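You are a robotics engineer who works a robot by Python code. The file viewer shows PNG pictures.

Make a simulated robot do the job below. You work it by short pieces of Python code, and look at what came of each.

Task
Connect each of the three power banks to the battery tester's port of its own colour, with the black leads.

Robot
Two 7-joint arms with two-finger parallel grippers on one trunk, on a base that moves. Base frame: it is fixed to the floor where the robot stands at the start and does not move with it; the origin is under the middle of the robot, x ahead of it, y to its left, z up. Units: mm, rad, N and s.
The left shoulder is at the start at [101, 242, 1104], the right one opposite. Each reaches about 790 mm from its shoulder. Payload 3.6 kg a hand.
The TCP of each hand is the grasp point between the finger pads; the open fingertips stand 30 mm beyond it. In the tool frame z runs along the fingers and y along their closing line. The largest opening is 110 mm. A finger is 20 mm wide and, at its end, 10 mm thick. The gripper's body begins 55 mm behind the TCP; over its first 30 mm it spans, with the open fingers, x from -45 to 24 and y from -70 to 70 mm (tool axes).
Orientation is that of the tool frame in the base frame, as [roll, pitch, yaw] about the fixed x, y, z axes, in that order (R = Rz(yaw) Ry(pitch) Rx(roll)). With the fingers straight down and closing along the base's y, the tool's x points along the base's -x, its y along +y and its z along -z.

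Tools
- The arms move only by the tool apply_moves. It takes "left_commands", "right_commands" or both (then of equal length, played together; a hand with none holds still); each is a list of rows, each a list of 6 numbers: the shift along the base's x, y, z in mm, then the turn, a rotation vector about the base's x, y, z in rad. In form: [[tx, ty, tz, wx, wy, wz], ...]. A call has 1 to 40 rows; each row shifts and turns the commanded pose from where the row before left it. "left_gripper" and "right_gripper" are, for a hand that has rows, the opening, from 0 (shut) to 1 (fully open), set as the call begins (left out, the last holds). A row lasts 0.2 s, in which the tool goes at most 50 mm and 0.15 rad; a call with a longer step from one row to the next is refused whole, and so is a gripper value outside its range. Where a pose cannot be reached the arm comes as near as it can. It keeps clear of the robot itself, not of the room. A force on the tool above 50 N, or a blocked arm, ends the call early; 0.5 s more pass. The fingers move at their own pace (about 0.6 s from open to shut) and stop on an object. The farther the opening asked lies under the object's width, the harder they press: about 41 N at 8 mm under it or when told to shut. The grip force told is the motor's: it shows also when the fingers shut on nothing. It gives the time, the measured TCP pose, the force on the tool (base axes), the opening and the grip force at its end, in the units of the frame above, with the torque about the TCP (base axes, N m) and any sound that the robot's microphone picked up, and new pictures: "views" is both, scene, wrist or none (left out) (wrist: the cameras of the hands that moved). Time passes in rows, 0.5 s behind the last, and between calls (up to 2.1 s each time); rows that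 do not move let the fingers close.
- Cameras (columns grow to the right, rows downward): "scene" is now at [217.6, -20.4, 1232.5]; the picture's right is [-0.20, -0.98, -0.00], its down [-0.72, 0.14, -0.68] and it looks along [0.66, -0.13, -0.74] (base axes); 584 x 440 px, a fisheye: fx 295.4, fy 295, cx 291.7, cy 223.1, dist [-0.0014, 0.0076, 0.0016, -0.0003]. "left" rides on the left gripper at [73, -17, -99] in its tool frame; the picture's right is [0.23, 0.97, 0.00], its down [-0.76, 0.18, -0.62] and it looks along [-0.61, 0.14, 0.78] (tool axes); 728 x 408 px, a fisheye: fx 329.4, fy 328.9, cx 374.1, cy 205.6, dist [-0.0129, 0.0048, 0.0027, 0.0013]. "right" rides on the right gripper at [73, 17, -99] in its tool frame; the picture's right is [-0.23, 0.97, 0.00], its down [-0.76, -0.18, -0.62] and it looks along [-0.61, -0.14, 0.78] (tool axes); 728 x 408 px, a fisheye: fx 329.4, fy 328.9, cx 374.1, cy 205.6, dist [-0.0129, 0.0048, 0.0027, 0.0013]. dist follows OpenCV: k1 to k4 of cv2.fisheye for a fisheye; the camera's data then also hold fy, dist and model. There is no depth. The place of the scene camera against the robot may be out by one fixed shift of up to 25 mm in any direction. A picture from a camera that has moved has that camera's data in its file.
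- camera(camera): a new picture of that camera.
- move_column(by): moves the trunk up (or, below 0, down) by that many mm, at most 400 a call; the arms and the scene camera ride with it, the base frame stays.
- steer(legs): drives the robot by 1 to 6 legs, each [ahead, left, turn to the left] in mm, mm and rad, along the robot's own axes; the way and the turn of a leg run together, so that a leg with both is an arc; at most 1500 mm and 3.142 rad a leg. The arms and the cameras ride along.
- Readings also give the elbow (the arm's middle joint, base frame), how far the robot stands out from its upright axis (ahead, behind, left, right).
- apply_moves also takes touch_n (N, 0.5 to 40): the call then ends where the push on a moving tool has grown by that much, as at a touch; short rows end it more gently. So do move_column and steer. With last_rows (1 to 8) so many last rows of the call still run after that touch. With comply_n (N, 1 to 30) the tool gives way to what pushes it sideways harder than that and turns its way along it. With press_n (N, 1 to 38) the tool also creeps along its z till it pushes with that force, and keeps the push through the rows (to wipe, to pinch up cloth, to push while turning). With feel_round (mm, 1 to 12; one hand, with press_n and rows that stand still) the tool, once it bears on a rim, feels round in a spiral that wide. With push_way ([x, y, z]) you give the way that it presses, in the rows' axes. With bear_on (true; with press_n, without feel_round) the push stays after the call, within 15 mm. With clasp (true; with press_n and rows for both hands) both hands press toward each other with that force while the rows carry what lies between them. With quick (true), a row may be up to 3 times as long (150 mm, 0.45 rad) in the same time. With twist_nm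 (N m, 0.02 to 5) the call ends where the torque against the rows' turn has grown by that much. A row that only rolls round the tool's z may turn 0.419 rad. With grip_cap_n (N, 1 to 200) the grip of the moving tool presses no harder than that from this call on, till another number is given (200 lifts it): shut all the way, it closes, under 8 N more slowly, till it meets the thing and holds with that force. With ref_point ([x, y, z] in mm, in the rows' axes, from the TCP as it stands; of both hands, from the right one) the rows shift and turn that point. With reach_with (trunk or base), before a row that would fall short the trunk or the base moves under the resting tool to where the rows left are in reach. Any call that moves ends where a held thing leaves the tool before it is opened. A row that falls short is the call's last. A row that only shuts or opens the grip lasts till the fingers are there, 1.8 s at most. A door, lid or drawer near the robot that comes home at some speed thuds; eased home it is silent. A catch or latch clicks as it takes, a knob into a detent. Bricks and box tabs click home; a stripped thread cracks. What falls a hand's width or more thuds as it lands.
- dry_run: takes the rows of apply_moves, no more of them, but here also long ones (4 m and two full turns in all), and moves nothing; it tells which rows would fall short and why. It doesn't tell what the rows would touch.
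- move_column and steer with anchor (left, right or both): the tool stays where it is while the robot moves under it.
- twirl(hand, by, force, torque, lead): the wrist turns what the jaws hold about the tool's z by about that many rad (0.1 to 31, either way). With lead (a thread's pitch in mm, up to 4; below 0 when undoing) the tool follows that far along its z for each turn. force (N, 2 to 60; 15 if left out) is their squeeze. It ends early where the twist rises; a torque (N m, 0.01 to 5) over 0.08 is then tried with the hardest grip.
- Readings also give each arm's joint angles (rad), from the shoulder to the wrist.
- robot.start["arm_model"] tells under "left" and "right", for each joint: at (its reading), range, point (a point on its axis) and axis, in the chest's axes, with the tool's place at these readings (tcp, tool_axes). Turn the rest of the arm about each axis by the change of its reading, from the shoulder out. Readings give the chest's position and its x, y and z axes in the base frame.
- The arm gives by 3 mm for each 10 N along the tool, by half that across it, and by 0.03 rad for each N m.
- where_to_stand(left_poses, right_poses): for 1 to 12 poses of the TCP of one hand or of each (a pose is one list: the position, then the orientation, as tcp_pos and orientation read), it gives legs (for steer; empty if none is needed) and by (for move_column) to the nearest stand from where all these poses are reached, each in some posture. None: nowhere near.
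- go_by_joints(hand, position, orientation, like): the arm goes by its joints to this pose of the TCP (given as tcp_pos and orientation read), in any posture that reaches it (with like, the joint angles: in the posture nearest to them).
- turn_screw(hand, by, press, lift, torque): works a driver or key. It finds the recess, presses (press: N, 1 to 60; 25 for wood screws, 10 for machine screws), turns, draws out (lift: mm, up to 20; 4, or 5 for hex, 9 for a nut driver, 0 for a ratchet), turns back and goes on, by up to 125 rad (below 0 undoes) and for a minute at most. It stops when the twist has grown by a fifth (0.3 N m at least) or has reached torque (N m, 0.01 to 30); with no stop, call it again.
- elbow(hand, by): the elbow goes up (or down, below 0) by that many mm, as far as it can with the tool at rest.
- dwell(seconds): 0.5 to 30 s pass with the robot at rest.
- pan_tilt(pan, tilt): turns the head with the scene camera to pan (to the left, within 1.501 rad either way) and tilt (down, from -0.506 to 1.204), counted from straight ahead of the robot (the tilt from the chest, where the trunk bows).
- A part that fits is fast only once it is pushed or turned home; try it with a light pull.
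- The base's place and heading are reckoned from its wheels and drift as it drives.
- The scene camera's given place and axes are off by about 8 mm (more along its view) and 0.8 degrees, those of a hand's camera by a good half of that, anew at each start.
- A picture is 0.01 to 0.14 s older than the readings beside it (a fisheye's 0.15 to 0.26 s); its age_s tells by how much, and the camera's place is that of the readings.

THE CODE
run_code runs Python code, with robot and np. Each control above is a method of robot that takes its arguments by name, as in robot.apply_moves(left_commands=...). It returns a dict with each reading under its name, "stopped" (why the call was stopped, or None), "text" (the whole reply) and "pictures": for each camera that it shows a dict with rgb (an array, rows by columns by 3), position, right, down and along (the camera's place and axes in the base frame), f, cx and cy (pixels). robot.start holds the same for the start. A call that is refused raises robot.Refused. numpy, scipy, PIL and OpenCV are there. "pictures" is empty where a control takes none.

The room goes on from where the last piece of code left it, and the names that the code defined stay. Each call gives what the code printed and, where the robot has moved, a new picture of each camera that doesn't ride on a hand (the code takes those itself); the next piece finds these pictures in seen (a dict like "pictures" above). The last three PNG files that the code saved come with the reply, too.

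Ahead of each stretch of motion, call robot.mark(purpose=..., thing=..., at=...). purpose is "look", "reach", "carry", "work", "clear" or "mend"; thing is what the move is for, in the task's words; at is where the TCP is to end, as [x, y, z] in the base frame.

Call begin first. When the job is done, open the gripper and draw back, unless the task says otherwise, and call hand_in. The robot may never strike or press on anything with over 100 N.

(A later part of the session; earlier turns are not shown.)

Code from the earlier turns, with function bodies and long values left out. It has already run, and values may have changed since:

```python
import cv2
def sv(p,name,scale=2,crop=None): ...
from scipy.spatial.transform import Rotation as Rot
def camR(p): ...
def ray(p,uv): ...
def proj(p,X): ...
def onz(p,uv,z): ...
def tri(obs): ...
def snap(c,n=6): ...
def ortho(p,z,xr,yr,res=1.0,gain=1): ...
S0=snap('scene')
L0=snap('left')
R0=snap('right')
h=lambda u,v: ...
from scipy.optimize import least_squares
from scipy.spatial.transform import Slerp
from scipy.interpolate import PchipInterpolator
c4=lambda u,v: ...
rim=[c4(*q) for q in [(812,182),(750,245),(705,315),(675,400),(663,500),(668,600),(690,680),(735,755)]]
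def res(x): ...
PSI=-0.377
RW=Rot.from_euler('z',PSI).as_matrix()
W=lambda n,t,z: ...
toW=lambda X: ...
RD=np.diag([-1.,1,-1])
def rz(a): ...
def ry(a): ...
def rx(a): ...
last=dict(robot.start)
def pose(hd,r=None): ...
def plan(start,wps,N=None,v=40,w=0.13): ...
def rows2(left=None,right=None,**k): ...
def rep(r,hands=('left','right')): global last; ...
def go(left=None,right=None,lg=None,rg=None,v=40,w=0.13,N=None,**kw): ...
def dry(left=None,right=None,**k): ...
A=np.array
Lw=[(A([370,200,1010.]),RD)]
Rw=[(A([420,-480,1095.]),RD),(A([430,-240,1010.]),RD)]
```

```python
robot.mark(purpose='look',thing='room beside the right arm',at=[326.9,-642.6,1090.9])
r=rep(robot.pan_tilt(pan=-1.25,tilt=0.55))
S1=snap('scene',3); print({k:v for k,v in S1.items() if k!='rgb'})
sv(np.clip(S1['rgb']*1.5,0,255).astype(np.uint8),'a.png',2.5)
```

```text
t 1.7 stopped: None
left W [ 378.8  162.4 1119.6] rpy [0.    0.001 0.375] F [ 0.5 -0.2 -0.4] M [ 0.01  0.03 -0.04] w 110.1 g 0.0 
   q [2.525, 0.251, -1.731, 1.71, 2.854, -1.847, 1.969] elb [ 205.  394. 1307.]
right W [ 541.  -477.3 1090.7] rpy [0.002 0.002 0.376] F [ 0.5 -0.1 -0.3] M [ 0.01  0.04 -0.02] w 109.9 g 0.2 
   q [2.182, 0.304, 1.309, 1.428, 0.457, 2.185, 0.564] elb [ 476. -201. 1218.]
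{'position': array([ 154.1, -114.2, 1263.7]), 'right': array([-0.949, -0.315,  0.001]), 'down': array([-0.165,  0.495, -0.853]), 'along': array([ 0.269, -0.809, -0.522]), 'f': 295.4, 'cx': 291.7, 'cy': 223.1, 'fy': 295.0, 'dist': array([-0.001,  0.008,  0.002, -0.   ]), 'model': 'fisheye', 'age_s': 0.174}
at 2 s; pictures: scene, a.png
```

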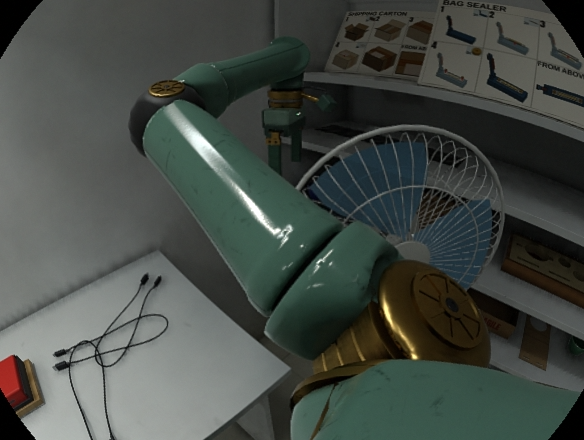

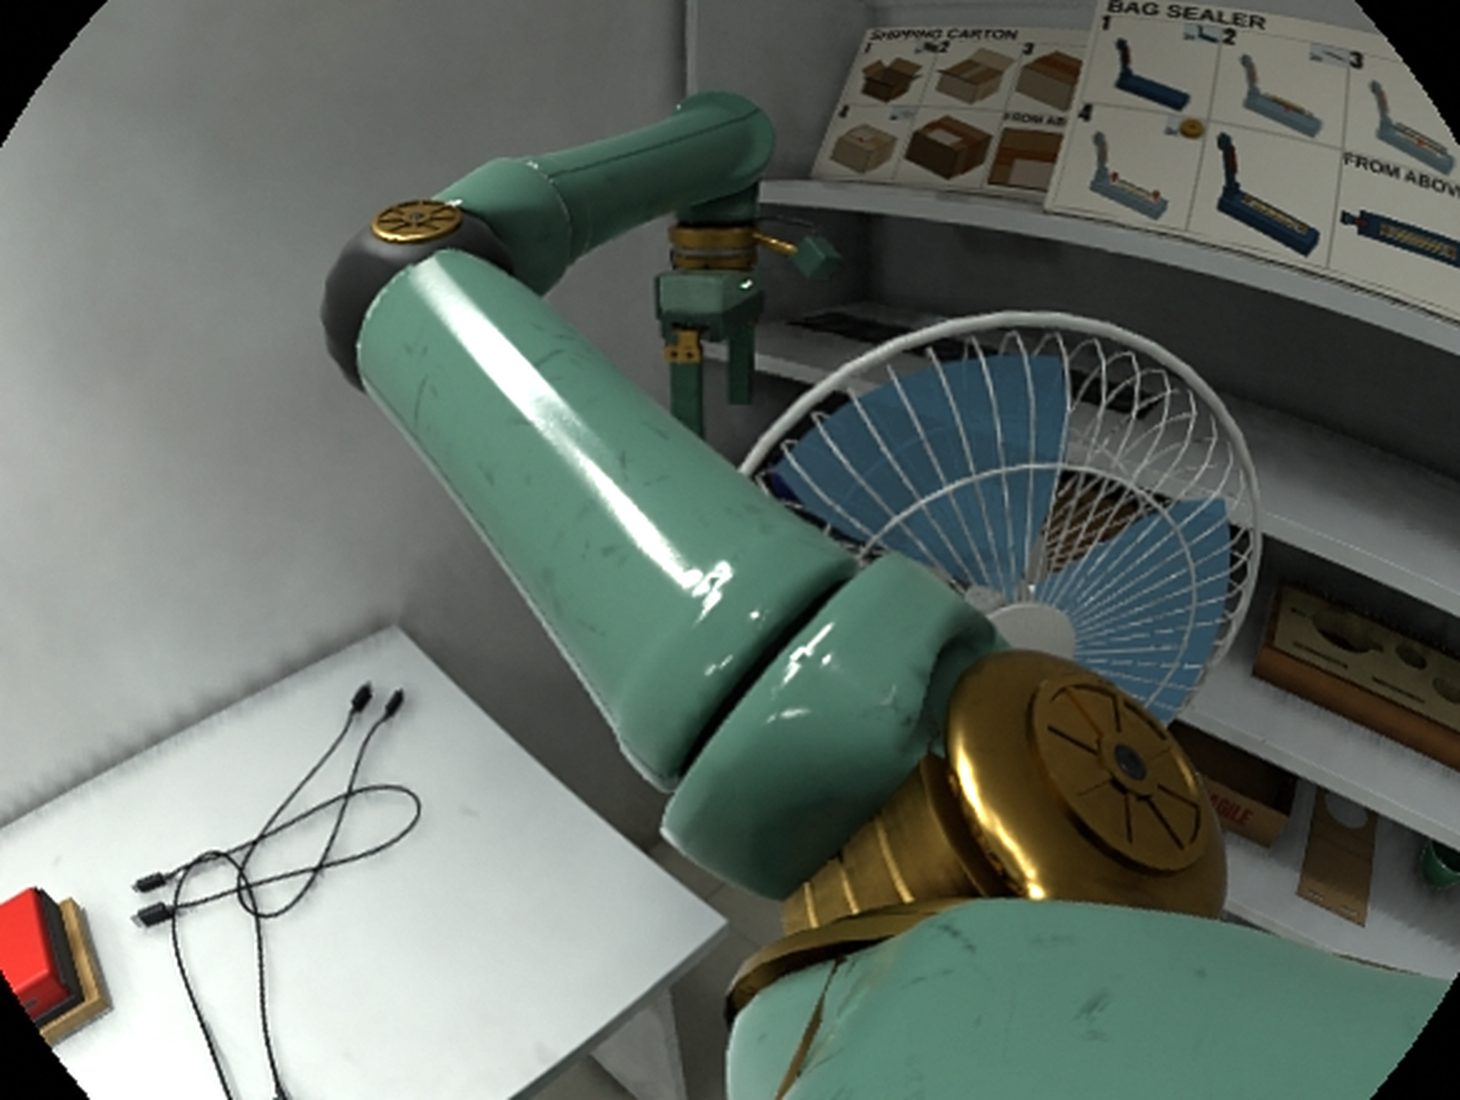

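```python
rim1=[A(q)/2.5 for q in [(745,470),(790,412),(860,362),(940,328),(1020,317),(1100,332),(1180,378),(1235,445),(1256,520),(1250,590),(1225,650),(1185,712)]]
def res(x):
    c=x[:3];r,a=x[3:]; nrm=A([np.cos(a),np.sin(a),0]);o=[]
    for p,us in ((S0,rim),(S1,rim1)):
      for uv in us:
        d=ray(p,uv); s=(c-p['position'])@nrm/(d@nrm); o.append(np.linalg.norm(p['position']+s*d-c)-r)
    return o
f=least_squares(res,[100,-520,950,200,1.6]);print(f.x,np.round(f.fun,1))
c=f.x[:3];a=f.x[4];print('front',c+f.x[3]*A([np.sin(a),-np.cos(a),0]))
AM=robot.start['arm_model']
def fk(hd,q,full=False):
    m=AM[hd];R=np.eye(3);t=np.zeros(3);pts=[]
    for i in range(7):
        p=A(m['point'][i]);ax=A(m['axis'][i]);ax=ax/np.linalg.norm(ax)
        pts.append(R@p+t)
        Ri=Rot.from_rotvec(ax*(q[i]-m['at'][i])).as_matrix()
        t=R@(p-Ri@p)+t;R=R@Ri
    return (R@A(m['tcp'])+t,R@A(m['tool_axes']).T)+((pts,) if full else ())
def chest(): return A(last['chest position']),A(last['chest axes']).T
def iks(hd,p,R,n=30,ch=None,seed=0):
    cp,cR=ch or chest(); pc=cR.T@(p-cp);Rc=cR.T@R; rg=A(AM[hd]['range']);out=[];g=np.random.default_rng(seed)
    def rs(q):
        a,b=fk(hd,q); return np.r_[(a-pc)/100,Rot.from_matrix(b@Rc.T).as_rotvec()]
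    for i in range(n):
        f=least_squares(rs,g.uniform(rg[:,0],rg[:,1]),bounds=(rg[:,0],rg[:,1]),max_nfev=40)
        if f.cost<1e-5: out.append(np.r_[f.x,cR@fk(hd,f.x,True)[2][3]+cp])
    return A(sorted(out,key=lambda x:x[0]))
np.set_printoptions(linewidth=160)
print(fk('right',last['right_joint angles']))
print(iks('right',A([430,-240,1010.]),RD).round(2))
for tgt in [(480,-260,1000),(520,-260,960),(500,-300,1000),(520,-240,1010),(560,-240,900)]:
    dry(None,[(A([440,-620,1095.]),RD),(A([490,-450,1060.]),RD),(A(tgt,float),RD)])
```

```text
[ 104.533 -529.457  977.169  205.376    1.844] [-0.4  0.7  1.  -0.4 -2.1  0.1  2.1 -0.5 -4.2 -0.4  0.7  2.6  3.2  0.9
 -1.9 -1.5 -0.8 -0.3 -1.9  2.9]
front [ 302.287 -474.024  977.169]
(array([ 241.179, -641.497,   38.731]), array([[-0.974,  0.002,  0.227],
       [ 0.002,  1.   ,  0.   ],
       [-0.227,  0.001, -0.974]]))
[[  -0.43    2.3     0.8     2.13   -1.54    1.53   -2.6   254.42 -460.17 1267.24]
 [   1.69    0.94   -1.09    2.13    2.72   -2.51    2.19  305.57 -478.86 1093.87]
 [   1.8     0.97   -1.23    2.13    2.64   -2.36    2.07  299.85 -483.63 1113.36]
 [   1.88    0.99   -1.33    2.13   -2.19    2.27   -2.79  296.02 -485.85 1126.32]]
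17 rows: right hand would fall short: row 15, 16, 17 (row 15: joint 2, 3 at its end (1 is at the shoulder); short by 20.0 mm and 0.0 rad; another posture of the arm reaches the last pose; with reach_with the robot looks for a place from which the rows are in reach)
18 rows: right hand would fall short: row 16, 17 (row 16: joint 2, 3 at its end (1 is at the shoulder); short by 15.0 mm and 0.0 rad; another posture of the arm reaches the last pose; with reach_with the robot looks for a place from which the rows are in reach)
16 rows: every row is in reach
18 rows: right hand would fall short: row 16, 17, 18 (row 16: joint 2, 3 at its end (1 is at the shoulder); short by 27.0 mm and 0.0 rad; another posture of the arm reaches the last pose; with reach_with the robot looks for a place from which the rows are in reach)
19 rows: right hand would fall short: row 16, 17, 18 (row 16: joint 2, 3 at its end (1 is at the shoulder); short by 5.0 mm and 0.0 rad; another posture of the arm reaches the last pose; with reach_with the robot looks for a place from which the rows are in reach)
at 2 s; pictures: scene
```

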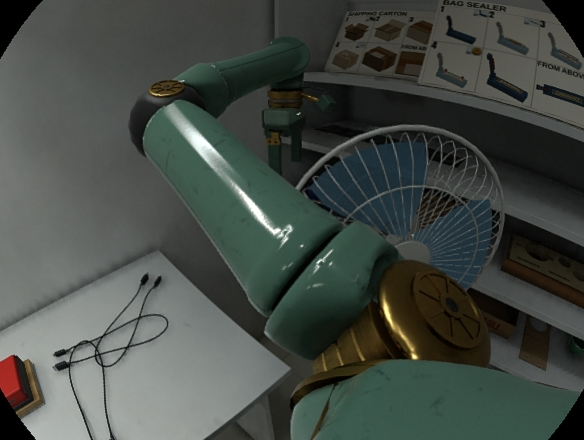

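```python
Lw=[(A([420,230,1040.]),RD)]
Rw=[(A([440,-620,1095.]),RD),(A([500,-450,1085.]),RD),(A([510,-350,1070.]),RD)]
t=robot.dry_run(**rows2(Lw,Rw))['text'];print(t)
if 'every row' in t:
    robot.mark(purpose='reach',thing='black leads',at=[510,-350,1070])
    r=go(Lw,Rw,lg=45,rg=40)
    r=robot.pan_tilt(pan=-0.05,tilt=0.9)
    print(r['text'])
```

```text
every row is in reach
t 6.1 stopped: None
left W [ 305.2  370.1 1041.8] rpy [0.    0.001 0.375] F [ 0.1 -0.9  0.5] M [ 0.01 -0.03  0.02] w 44.7 g 0.0 
   q [2.424, 0.951, -1.857, 2.129, 2.62, -1.932, 1.756] elb [  77.  548. 1216.]
right W [ 604.  -136.  1069.2] rpy [0.    0.    0.376] F [0.6 0.4 0.1] M [ 0.01 -0.01 -0.01] w 39.9 g 0.1 
   q [2.62, -0.408, 2.218, 1.646, 0.358, 1.595, 1.772] elb [ 347.  -11. 1309.]
  > left joints allow a turn about the tool's z of: [5.236, -1.745]
  > right joints allow a turn about the tool's z of: [1.222, -5.061]
time: 7.9
left_tcp_pos: [420.0, 231.8, 1041.8]
left_orientation: [-3.142, -0.001, 3.14]
left_contact_force: [0.2, 0.2, 0.6]
left_moment: [0.06, 0.0, -0.01]
left_width: 44.7
left_gripper_force: 0.1
left_joint angles: [2.424, 0.951, -1.857, 2.129, 2.62, -1.932, 1.756]
left_elbow: [273.5, 481.1, 1215.6]
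right_tcp_pos: [511.5, -348.8, 1069.2]
right_orientation: [3.14, 0.0, 3.141]
right_contact_force: [-0.2, 0.6, 0.6]
right_moment: [-0.01, 0.02, -0.01]
right_width: 39.9
right_gripper_force: 0.0
right_joint angles: [2.62, -0.408, 2.218, 1.646, 0.358, 1.597, 1.772]
right_elbow: [318.6, -138.4, 1308.8]
trunk travel left (down, up): [-221.0, 542.0]
robot x, y, heading: [-0.1, 3.3, -0.004]
stands out: [566.0, 274.0, 548.0, 404.0]
chest position: [82.6, 0.4, 1107.3]
chest axes: [[0.9737, 0.0, -0.228], [0.0, 1.0, -0.0001], [0.228, 0.0001, 0.9737]]
head pan, tilt: [-0.051, 0.901]
at 8 s; pictures: scene
```

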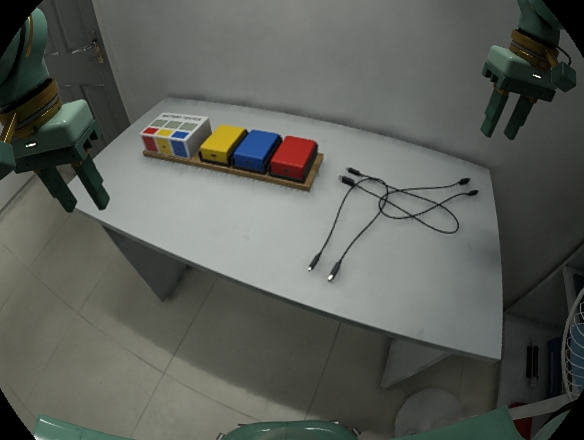

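```python
SH=[]
def shot(c,n=5,tag=''):
    p=snap(c,n); p['cam']=c; p['tag']=tag
    if c!='scene': p['pose']=pose(c); p['w']=last[c+'_width']
    p['id']=len(SH); SH.append(p); return p
def gam(p,g=0.7):
    im=p['rgb'] if isinstance(p,dict) else p
    return (255*(im/255.)**g).astype(np.uint8)
R1=shot('right');L1=shot('left');S2=shot('scene')
sv(gam(R1),'a.png',2);sv(gam(L1),'b.png',2)
sv(gam(ortho(R1,783,(400,760),(-540,0),0.4)),'c.png',1)
```

```text
at 8 s; pictures: a.png, b.png, c.png
```

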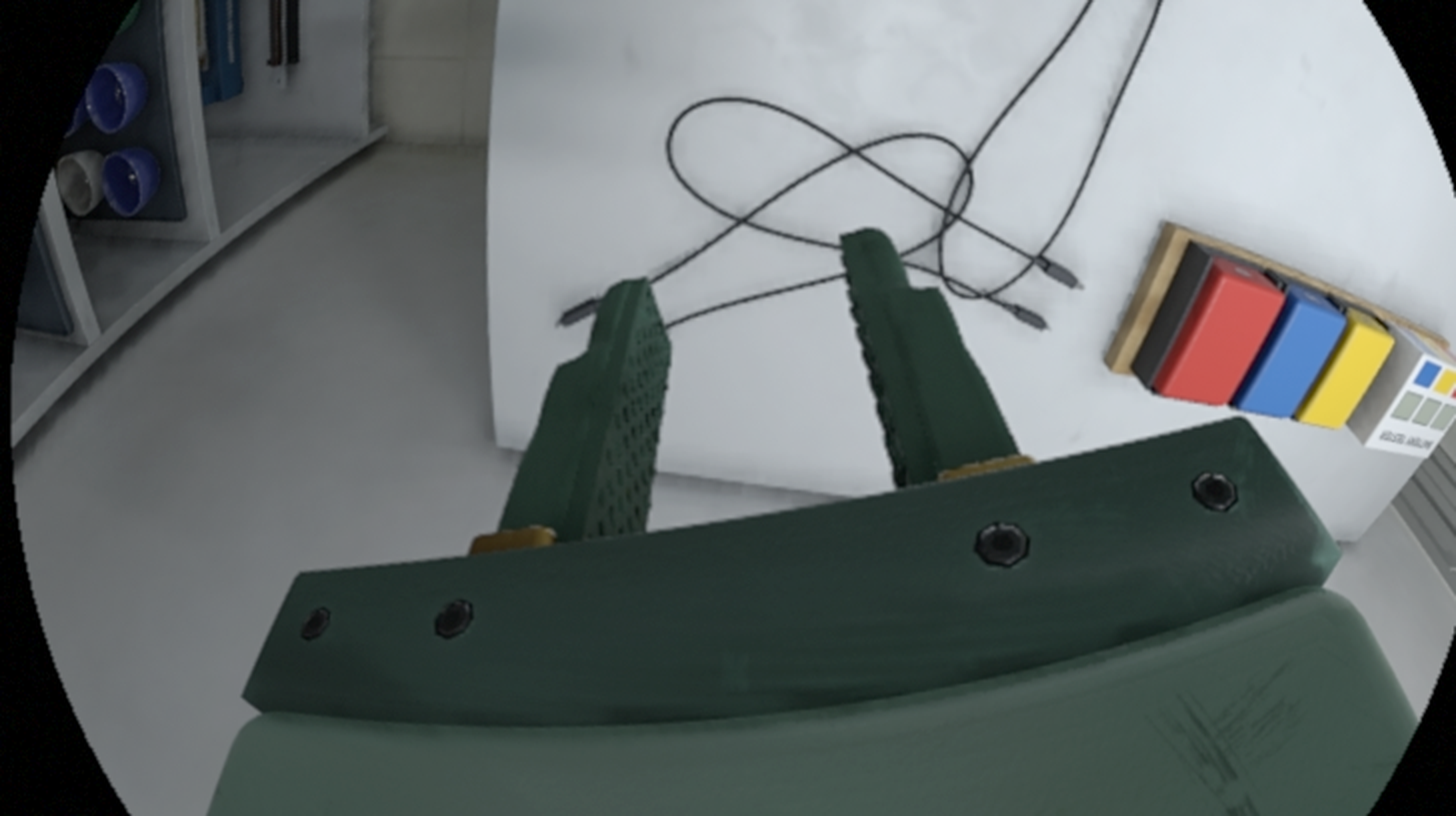

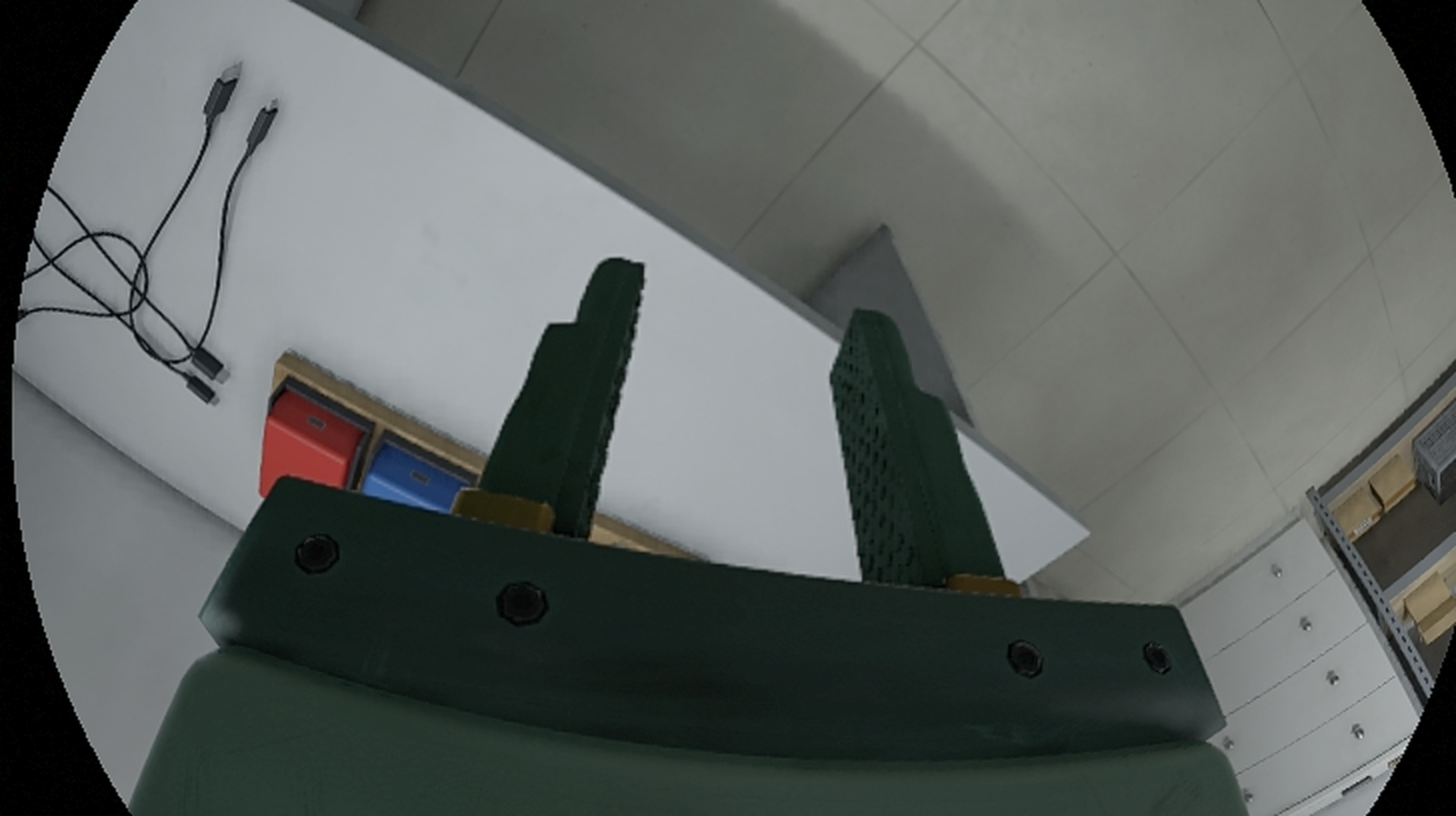

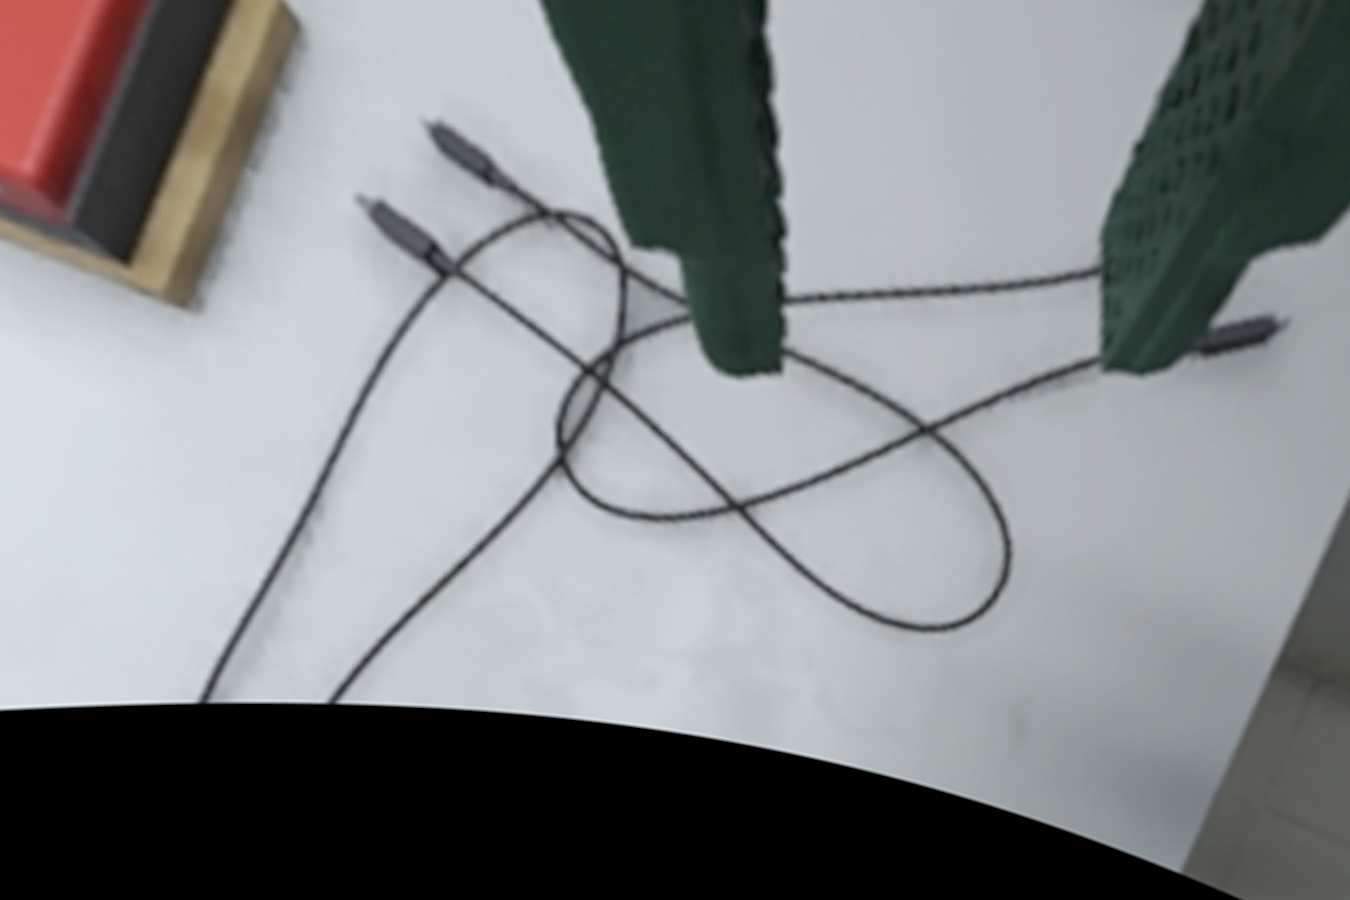

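```python
def leg_to(n,t,hdg=PSI):
    x,y,h0=last['robot x, y, heading']; D=rz(-h0)@(W(n,t,0)-A([x,y,0])); th=hdg-h0
    V=np.eye(2) if abs(th)<1e-4 else A([[np.sin(th),-(1-np.cos(th))],[1-np.cos(th),np.sin(th)]])/th
    u=np.linalg.solve(V,D[:2]); return [float(u[0]),float(u[1]),float(th)]
lg=leg_to(115,290);print(lg)
robot.mark(purpose='reach',thing='black leads',at=W(626,-59,1069).tolist())
r=rep(robot.steer(legs=[lg]))
print(r['robot x, y, heading'],r['stands out'])
```

```text
[168.47583256304864, 261.94227597277546, -0.373]
t 11.1 stopped: None
left W [ 533.3  541.6 1041.9] rpy [-0.002  0.001  0.004] F [-0.1 -0.5  0.4] M [-0.02  0.01  0.  ] w 44.7 g 0.0 
   q [2.424, 0.951, -1.857, 2.129, 2.62, -1.932, 1.756] elb [ 387.  788. 1213.]
right W [ 628.8  -34.8 1070.3] rpy [-0.001  0.001  0.004] F [0.1 0.4 0.3] M [-0.01 -0.03 -0.01] w 39.9 g 0.1 
   q [2.62, -0.408, 2.218, 1.648, 0.36, 1.595, 1.772] elb [ 430.  173. 1308.]
[222.9, 243.5, -0.374] [566.0, 322.0, 548.0, 404.0]
at 11 s; pictures: scene
```

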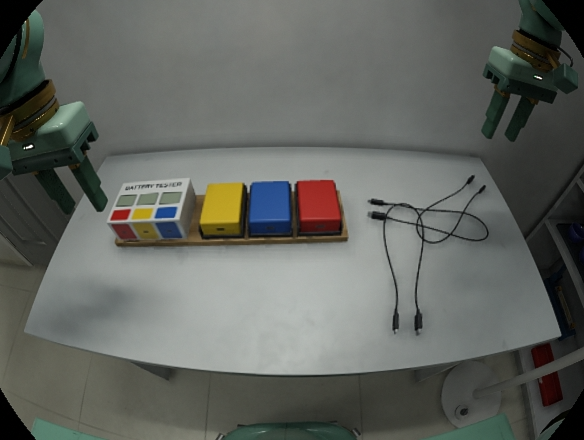

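```python
def orthoW(p,z,nr,tr,res=1.0):
    ns=np.arange(nr[1],nr[0],-res); ts=np.arange(tr[1],tr[0],-res)
    X,Y=np.meshgrid(ns,ts,indexing='ij')
    uv=proj(p,np.stack([X,Y,np.full_like(X,z,dtype=float)],-1)@RW.T).astype(np.float32)
    return cv2.remap(p['rgb'],uv[...,0],uv[...,1],cv2.INTER_CUBIC)
R2=shot('right');L2=shot('left');S3=shot('scene')
sv(gam(R2),'a.png',2);sv(gam(L2),'b.png',2)
sv(gam(orthoW(R2,783,(560,830),(-260,140),0.3),0.6),'c.png',1)
print(toW([222.9,243.5,0]))
```

```text
[117.606 308.457   0.   ]
at 11 s; pictures: a.png, b.png, c.png
```

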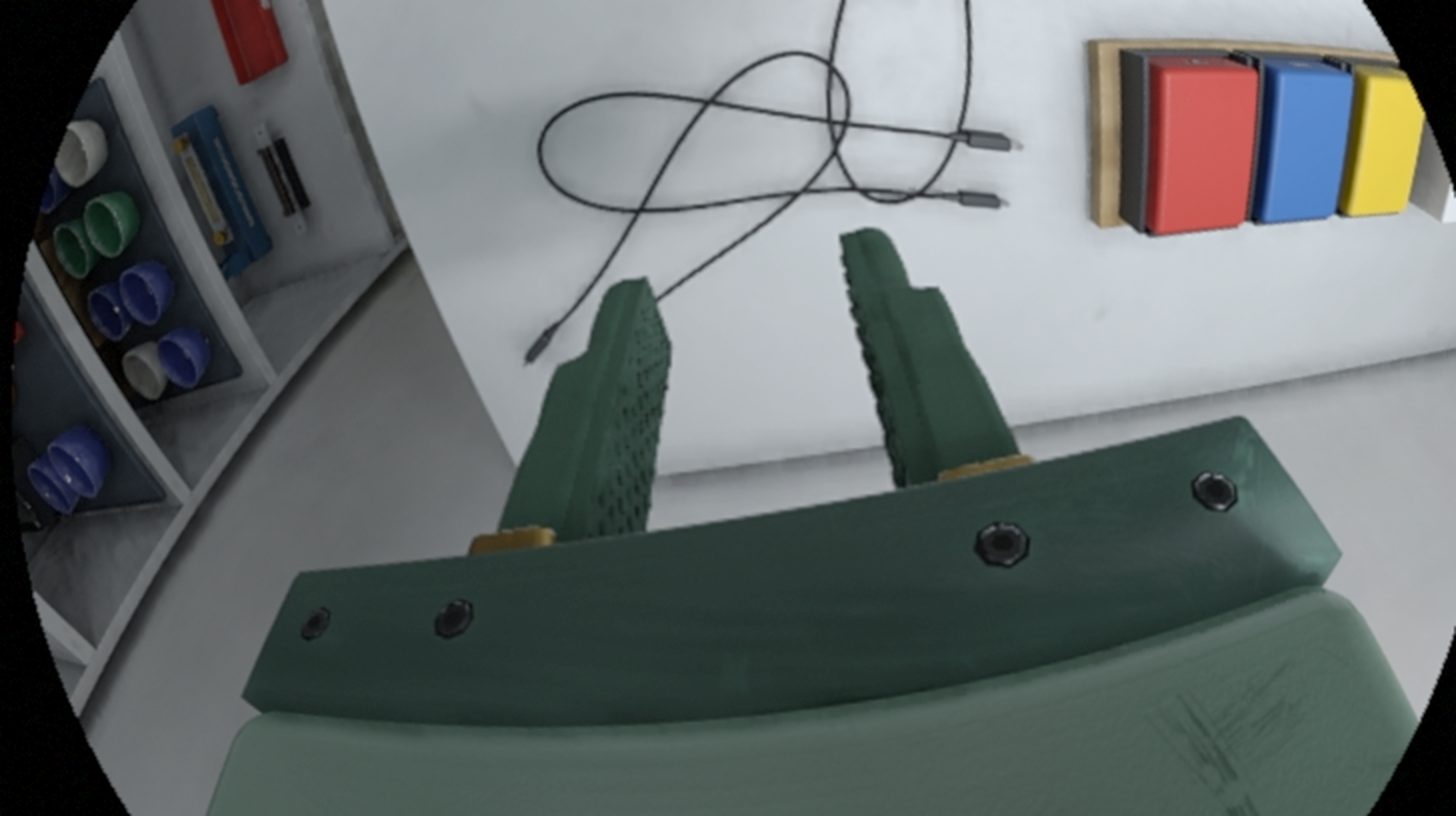

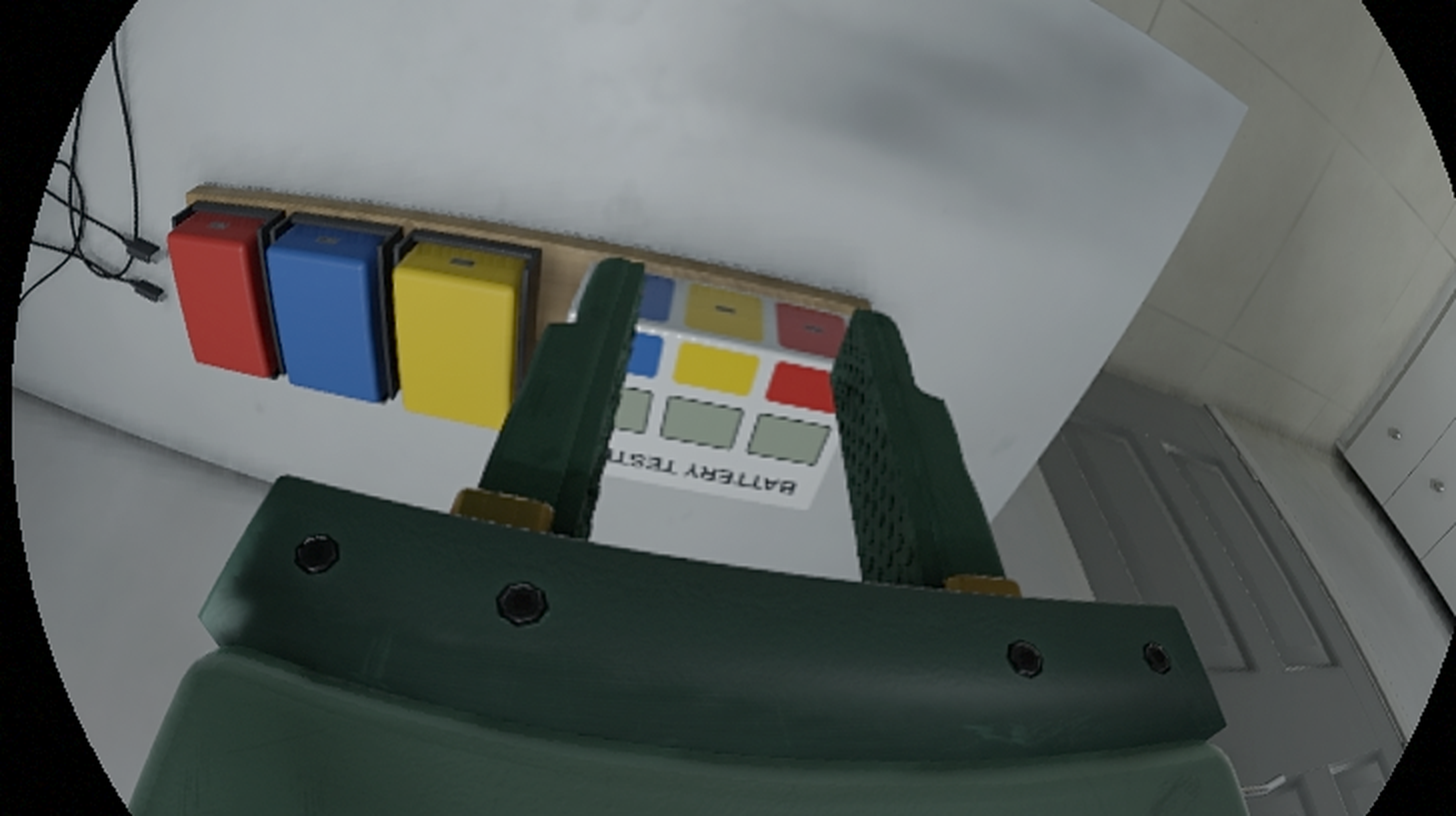

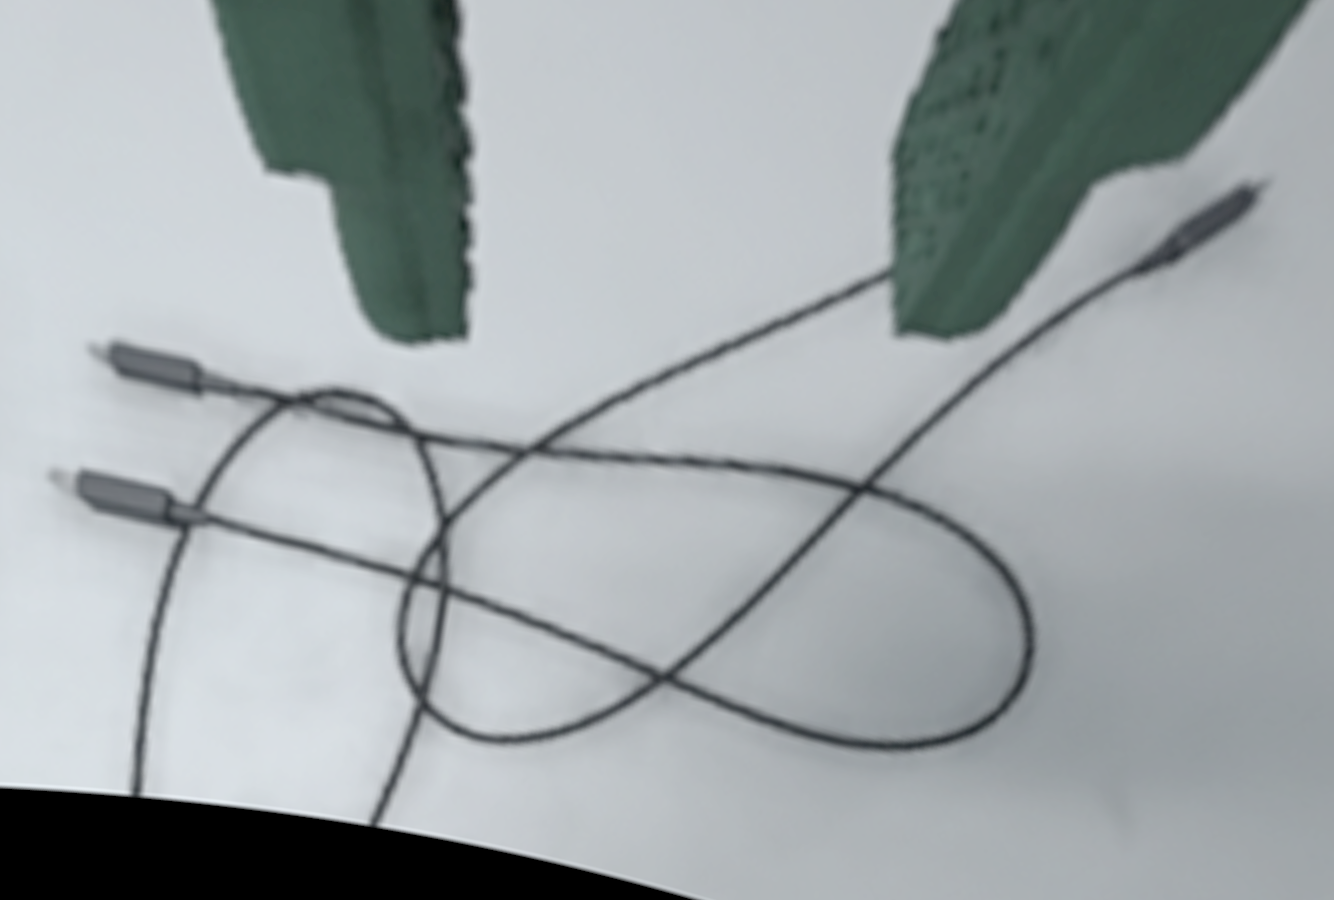

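```python
def rv(ax,a):
    K=A([[0,-ax[2],ax[1]],[ax[2],0,-ax[0]],[-ax[1],ax[0],0]]);return np.eye(3)+np.sin(a)*K+(1-np.cos(a))*K@K
un=lambda v:A(v,float)/np.linalg.norm(v)
def pk1(w,u,v):
    u=u-w*(w@u);v=v-w*(w@v);return np.arctan2(w@np.cross(u,v),u@v)
def pk2(w1,w2,u,v):
    c=w1@w2;al=(c*(w2@u)-w1@v)/(c*c-1);be=(c*(w1@v)-w2@u)/(c*c-1);x=np.cross(w1,w2)
    g2=(u@u-al*al-be*be-2*al*be*c)/(x@x)
    if g2<0:return []
    return [(pk1(w1,z,v),pk1(w2,u,z)) for z in (al*w1+be*w2+s*np.sqrt(g2)*x for s in (1,-1))]
def aik(hd,p,R,q3s,ch=None):
    cp,cR=ch or chest(); m=AM[hd];P_=A(m['point']);ax=A([un(a) for a in m['axis']]);at=A(m['at']);rg=A(m['range'])
    R0_=Rot.from_matrix(A(m['tool_axes']).T).as_matrix();Rt=cR.T@R@R0_.T; wc=cR.T@(p-cp)+Rt@(P_[5]-A(m['tcp']));S=P_[1];d=np.linalg.norm(wc-S)
    g=np.linspace(0.25,rg[3,1],60);ws=A([rv(ax[3],a-at[3])@(P_[5]-P_[3])+P_[3]-S for a in g]);ds=np.linalg.norm(ws,axis=1);i0=ds.argmax()
    if d>ds.max() or d<ds.min():return np.zeros((0,11))
    q4=np.interp(d,ds[i0:][::-1],g[i0:][::-1]);R4=rv(ax[3],q4-at[3]);w4=un(R4@(P_[5]-P_[3])+P_[3]-S)*d;out=[]
    for q3 in q3s:
        R3=rv(ax[2],q3-at[2])
        for a1,a2 in pk2(ax[0],ax[1],R3@w4,wc-S):
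            Rs=rv(ax[0],a1)@rv(ax[1],a2)@R3;Rr=(Rs@R4).T@Rt
            for a5,a6 in pk2(ax[4],ax[5],ax[6],Rr@ax[6]):
                R7=(rv(ax[4],a5)@rv(ax[5],a6)).T@Rr;u=un(np.cross(ax[6],[0,1,0]));a7=pk1(ax[6],u,R7@u)
                q=at+A([a1,a2,q3-at[2],q4-at[3],a5,a6,a7]);mid=rg.mean(1);q=(q-mid+np.pi)%(2*np.pi)-np.pi+mid
                mg=np.minimum(q-rg[:,0],rg[:,1]-q).min()
                if mg>0: out.append(np.r_[q,toW(cR@(S+Rs@(P_[3]-S))+cp),mg])
    return A(out).reshape(-1,11)
def TR(x,z):  # tool rotation from tool x and z given in the W frame
    z=un(z);x=A(x,float);x=un(x-z*(x@z));return RW@np.stack([x,np.cross(z,x),z],1)
YD=lambda yaw:RW@rz(yaw)@RD
def show(hd,p,R,q3s=(-0.4,-0.8,-1.2,-1.6,-2.0),ch=None):
    s=aik(hd,p,R,q3s,ch)
    for x in sorted(s.tolist(),key=lambda x:(x[5]>0,x[2])): print('    ',np.round(x[:7],2),np.round(x[7:10]),round(x[10],2))
for nm,p,yaws in [('L1A',(680,85,812),(77,-103)),('L2A',(790,-180,812),(125,-55)),('L3A',(470,70,812),(0,180))]:
    for y in yaws:
        print(nm,y);show('right',W(*p),YD(np.radians(y)))
for t in (219,403,607):
    print('ins',t);show('left',W(620,t,845),YD(0))
```

```text
L1A 77
     [ 1.86  0.65 -2.    1.54  2.04 -1.4  -0.08] [ 484.  -99. 1109.] 0.57
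     [ 1.6   0.7  -1.6   1.54  1.94 -1.69  0.02] [ 472. -109. 1053.] 0.93
     [ 1.34  0.67 -1.2   1.54  1.86 -1.99  0.11] [ 459. -102.  997.] 0.87
     [ 1.1   0.54 -0.8   1.54  1.81 -2.34  0.2 ] [445. -72. 940.] 0.52
     [ 0.92  0.3  -0.4   1.54  1.84 -2.86  0.38] [432. -11. 889.] 0.0
     [ 1.86  0.65 -2.    1.54 -1.9   1.4   2.26] [ 484.  -99. 1109.] 0.57
     [ 1.6   0.7  -1.6   1.54 -2.23  1.69  2.14] [ 472. -109. 1053.] 0.63
     [ 1.34  0.67 -1.2   1.54 -2.59  1.99  1.94] [ 459. -102.  997.] 0.27
     [ 0.92  0.3  -0.4   1.54  2.39  2.86  0.93] [432. -11. 889.] 0.0
L1A -103
     [ 1.1   0.54 -0.8   1.54  1.81 -2.34 -2.94] [445. -73. 940.] 0.06
     [ 0.92  0.3  -0.4   1.54  1.84 -2.86 -2.76] [432. -11. 889.] 0.0
     [ 1.86  0.65 -2.    1.54 -1.9   1.4  -0.88] [ 484.  -99. 1109.] 0.57
     [ 1.6   0.7  -1.6   1.54 -2.23  1.69 -1.  ] [ 472. -110. 1053.] 0.63
     [ 1.34  0.67 -1.2   1.54 -2.59  1.99 -1.2 ] [ 459. -102.  997.] 0.27
     [ 0.92  0.3  -0.4   1.54  2.39  2.86 -2.21] [432. -11. 889.] 0.0
L2A 125
L2A -55
L3A 0
     [ 1.8   1.08 -2.    2.41  1.69 -1.53  1.83] [ 390. -193. 1092.] 0.11
     [ 1.44  1.12 -1.6   2.41  1.74 -1.75  1.86] [ 372. -199. 1046.] 0.11
     [ 1.08  1.09 -1.2   2.41  1.8  -1.97  1.9 ] [ 354. -195. 1002.] 0.11
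     [ 0.74  0.98 -0.8   2.41  1.9  -2.28  1.98] [ 331. -178.  946.] 0.11
     [ 1.8   1.08 -2.    2.41 -2.35  1.53 -2.21] [ 390. -193. 1092.] 0.11
     [ 1.44  1.12 -1.6   2.41 -2.48  1.75 -2.36] [ 372. -199. 1046.] 0.11
     [ 1.08  1.09 -1.2   2.41 -2.64  1.97 -2.54] [ 354. -195. 1002.] 0.11
L3A 180
     [ 1.8   1.08 -2.    2.41  1.69 -1.53 -1.31] [ 390. -193. 1092.] 0.11
     [ 1.44  1.12 -1.6   2.41  1.74 -1.75 -1.29] [ 372. -199. 1046.] 0.11
     [ 1.08  1.09 -1.2   2.41  1.8  -1.97 -1.24] [ 354. -195. 1002.] 0.11
     [ 0.73  0.98 -0.8   2.41  1.9  -2.28 -1.16] [ 331. -178.  946.] 0.11
     [ 1.8   1.08 -2.    2.41 -2.35  1.53  0.93] [ 390. -193. 1092.] 0.11
     [ 1.44  1.12 -1.6   2.41 -2.48  1.75  0.78] [ 372. -199. 1046.] 0.11
     [ 1.08  1.09 -1.2   2.41 -2.64  1.97  0.6 ] [ 354. -195. 1002.] 0.11
ins 219
     [ 1.93 -0.18 -2.    1.21  2.27 -1.42  1.7 ] [ 519.  473. 1131.] 0.23
     [ 1.65 -0.11 -1.6   1.21  2.01 -1.82  1.89] [ 520.  490. 1058.] 0.29
     [ 1.37 -0.16 -1.2   1.21  1.81 -2.25  2.02] [498. 477. 987.] 0.24
     [ 1.12 -0.32 -0.8   1.21  1.61 -2.68  2.1 ] [454. 435. 937.] 0.08
     [ 1.93 -0.18 -2.    1.21 -1.68  1.42 -2.26] [ 519.  473. 1131.] 0.23
     [ 1.65 -0.11 -1.6   1.21 -2.28  1.82 -2.4 ] [ 520.  490. 1058.] 0.29
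     [ 1.12 -0.32 -0.8   1.21  2.48  2.68  2.97] [454. 435. 937.] 0.03
ins 403
     [ 1.96  0.4  -2.    1.72  2.07 -1.41  1.67] [ 512.  650. 1140.] 0.57
     [ 1.65  0.47 -1.6   1.72  1.99 -1.81  1.83] [ 505.  667. 1060.] 0.79
     [ 1.34  0.42 -1.2   1.72  1.98 -2.25  1.98] [487. 655. 983.] 0.62
     [ 1.96  0.4  -2.    1.72 -1.87  1.41 -2.28] [ 512.  650. 1140.] 0.57
     [ 1.65  0.47 -1.6   1.72 -2.28  1.81 -2.45] [ 505.  667. 1060.] 0.55
     [ 1.34  0.42 -1.2   1.72 -2.77  2.25 -2.77] [487. 655. 983.] 0.09
ins 607
     [ 1.96  0.96 -2.    1.83  2.02 -1.49  1.28] [ 416.  793. 1124.] 0.57
     [ 1.65  1.   -1.6   1.83  1.99 -1.74  1.37] [ 407.  799. 1075.] 0.69
     [ 1.35  0.97 -1.2   1.83  1.98 -1.99  1.46] [ 399.  794. 1027.] 0.69
     [ 1.07  0.86 -0.8   1.83  2.01 -2.32  1.58] [393. 774. 971.] 0.54
     [ 1.96  0.96 -2.    1.83 -1.99  1.49 -2.73] [ 416.  793. 1124.] 0.27
     [ 1.65  1.   -1.6   1.83 -2.22  1.74 -2.84] [ 407.  799. 1075.] 0.16
     [ 1.35  0.97 -1.2   1.83 -2.47  1.99 -3.  ] [ 399.  794. 1027.] 0.01
at 11 s; pictures: none, as the robot has not moved
```

```python
tp,tR=W(620,70,970),YD(np.radians(-102))
s=aik('right',tp,tR,(-1.6,)); print(s.round(2))
qB=s[s[:,5]>0][0,:7];q0=A(last['right_joint angles']);cp,cR=chest()
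for u in np.linspace(0,1,11):
    a,b,pts=fk('right',q0+(qB-q0)*u,True);print(round(u,1),toW(cR@a+cp).round(),toW(cR@pts[5]+cp).round(),toW(cR@pts[3]+cp).round())
print('wall',toW(onz(R2,h(1300,382),775)),toW(onz(R2,h(700,471),775)))
for uv in [(1022,146),(1008,143),(968,139),(1010,204),(1000,202),(960,198)]:print(toW(onz(R2,h(*uv),788)))
print(toW(tri([(R2,h(988,141)),(L2,h(143,251))])[0]),toW(tri([(R2,h(980,200)),(L2,h(148,291))])[0]))
```

```text
[[   1.96    0.89   -1.6     1.87    2.36   -2.     -2.85  437.27 -153.68 1138.76    0.15]
 [   1.96    0.89   -1.6     1.87   -2.11    2.     -1.04  437.27 -153.68 1138.76    0.65]]
0.0 [ 629.  -36. 1071.] [ 629.  -36. 1261.] [ 433.  172. 1308.]
0.1 [ 521. -177. 1124.] [ 558. -140. 1307.] [ 448.  128. 1309.]
0.2 [ 377. -244. 1195.] [ 467. -198. 1355.] [ 458.   87. 1306.]
0.3 [ 241. -222. 1277.] [ 380. -205. 1406.] [ 465.   50. 1298.]
0.4 [ 160. -126. 1359.] [ 320. -165. 1455.] [ 469.   17. 1286.]
0.5 [ 161.    8. 1417.] [ 304.  -93. 1492.] [ 472.  -13. 1271.]
0.6 [ 242.  136. 1428.] [ 336.  -11. 1504.] [ 473.  -41. 1251.]
0.7 [ 373.  218. 1378.] [ 408.   60. 1479.] [ 473.  -68. 1227.]
0.8 [ 508.  231. 1270.] [ 498.  102. 1409.] [ 468.  -96. 1200.]
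0.9 [ 600.  175. 1124.] [ 578.  105. 1299.] [ 457. -125. 1169.]
1.0 [620.  70. 970.] [ 620.   70. 1160.] [ 437. -154. 1139.]
wall [945.37  442.789 775.   ] [ 913.995 -142.742  775.   ]
[685.343 123.174 788.   ]
[682.317 113.913 788.   ]
[676.554  88.128 788.   ]
[723.658 112.82  788.   ]
[721.317 105.997 788.   ]
[714.687  79.399 788.   ]
[678.614  98.697 796.718] [716.711  90.902 795.446]
at 11 s; pictures: none, as the robot has not moved
```

```python
def eul(R):return Rot.from_matrix(R).as_euler('xyz').tolist()
robot.mark(purpose='reach',thing='first black lead, USB-A plug',at=tp.tolist())
try:
    r=rep(robot.go_by_joints(hand='right',position=tp.tolist(),orientation=eul(tR),like=qB.tolist()))
    R3=shot('right');sv(gam(R3),'a.png',2)
except robot.Refused as e: print('refused',e)
```

```text
t 19.0 stopped: None
left W [ 532.9  541.2 1042.1] rpy [-0.002  0.001  0.004] F [-0.2  0.3 -0.6] M [-0.    0.01 -0.01] w 44.7 g 0.1 
   q [2.424, 0.951, -1.857, 2.129, 2.618, -1.932, 1.756] elb [ 387.  788. 1213.]
right W [620.8  69.1 970.1] rpy [-0.001 -0.001 -1.781] F [-0.1  0.4 -0.6] M [-0.03  0.02  0.  ] w 39.9 g 0.1 
   q [1.967, 0.885, -1.606, 1.862, -2.103, 1.998, -1.037] elb [ 436. -156. 1140.]
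at 19 s; pictures: scene, a.png
```

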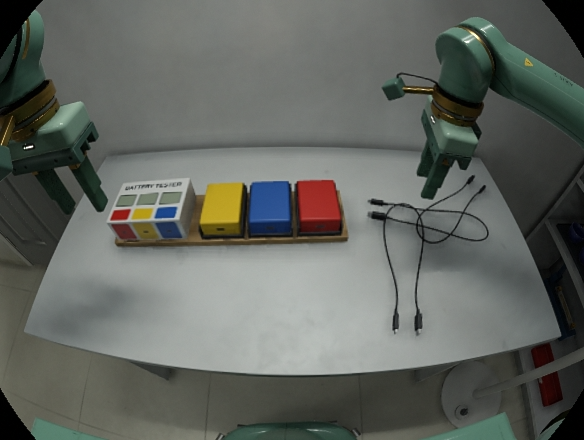

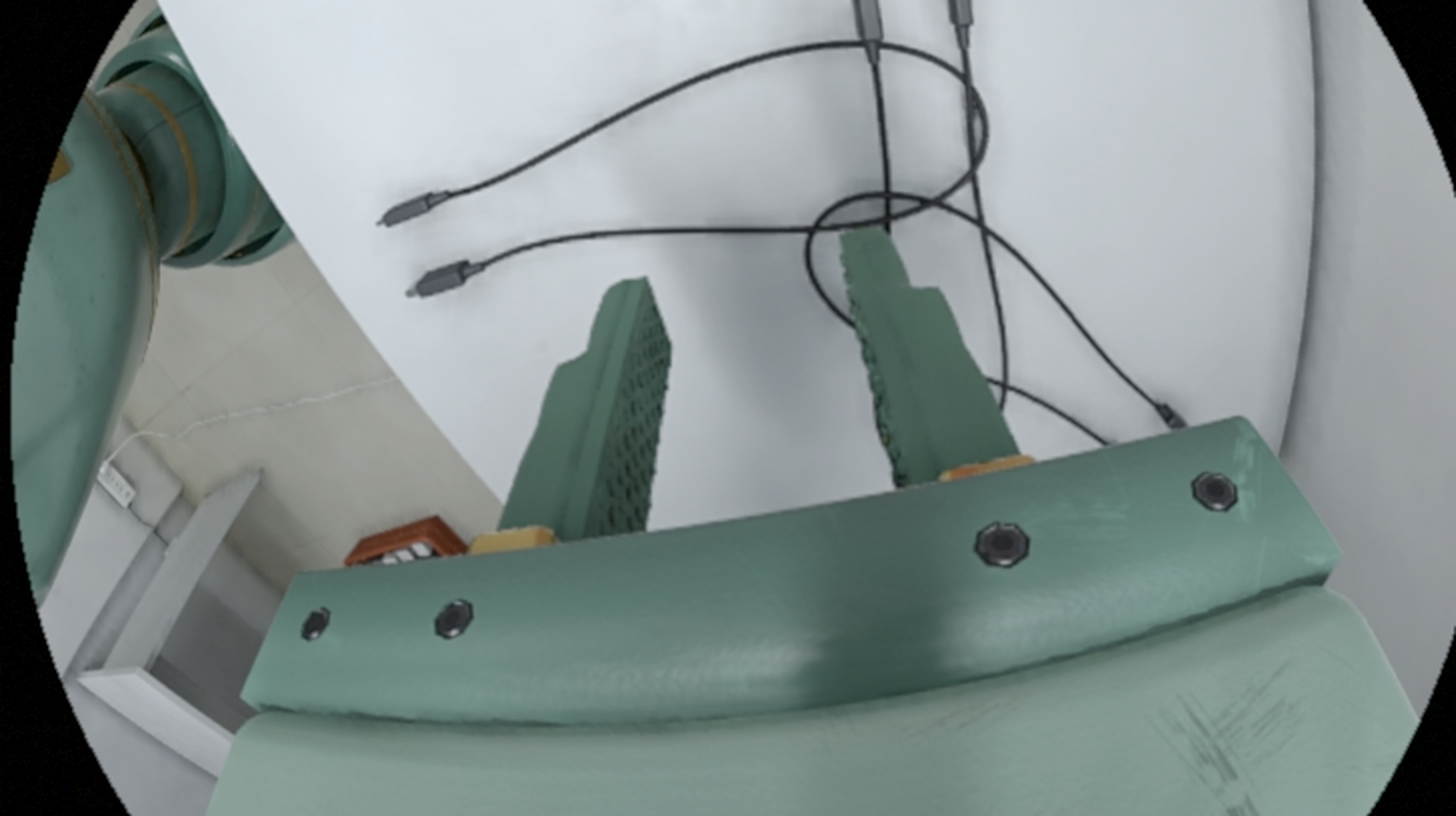

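```python
PT=lambda a:RW@ry(-np.radians(a))@RD   # fingers pitched forward by a degrees
Lw=[(W(575,315,850),PT(30))];Rw=[(W(676,90,865),YD(np.radians(-103)))]
t=robot.dry_run(**rows2(Lw,Rw))['text'];print(t)
if 'every row' in t:
    robot.mark(purpose='reach',thing='first black lead, USB-A plug',at=Rw[0][0].tolist())
    r=go(Lw,Rw,lg=36,rg=28)
    R4=shot('right');L4=shot('left');sv(gam(R4),'a.png',2);sv(gam(L4),'b.png',2)
```

```text
every row is in reach
t 22.2 stopped: None
left W [575.4 315.4 850.2] rpy [ 0.005 -0.521  0.   ] F [-0.2 -0.7 -0.5] M [-0.01  0.03  0.01] w 35.8 g 0.0 
   q [1.946, 0.152, -2.002, 2.037, 1.48, -1.6, 2.506] elb [ 527.  572. 1136.]
right W [676.   90.  864.8] rpy [ 0.001 -0.003 -1.798] F [-0.1 -0.3  0.1] M [-0.02 -0.02  0.04] w 27.8 g 0.0 
   q [1.742, 0.717, -1.639, 1.599, -2.168, 1.766, -1.0] elb [ 475. -114. 1088.]
  > left joints allow a turn about the tool's z of: [5.585, -0.524]
  > right joints allow a turn about the tool's z of: [4.363, -2.094]
at 22 s; pictures: scene, a.png, b.png
```

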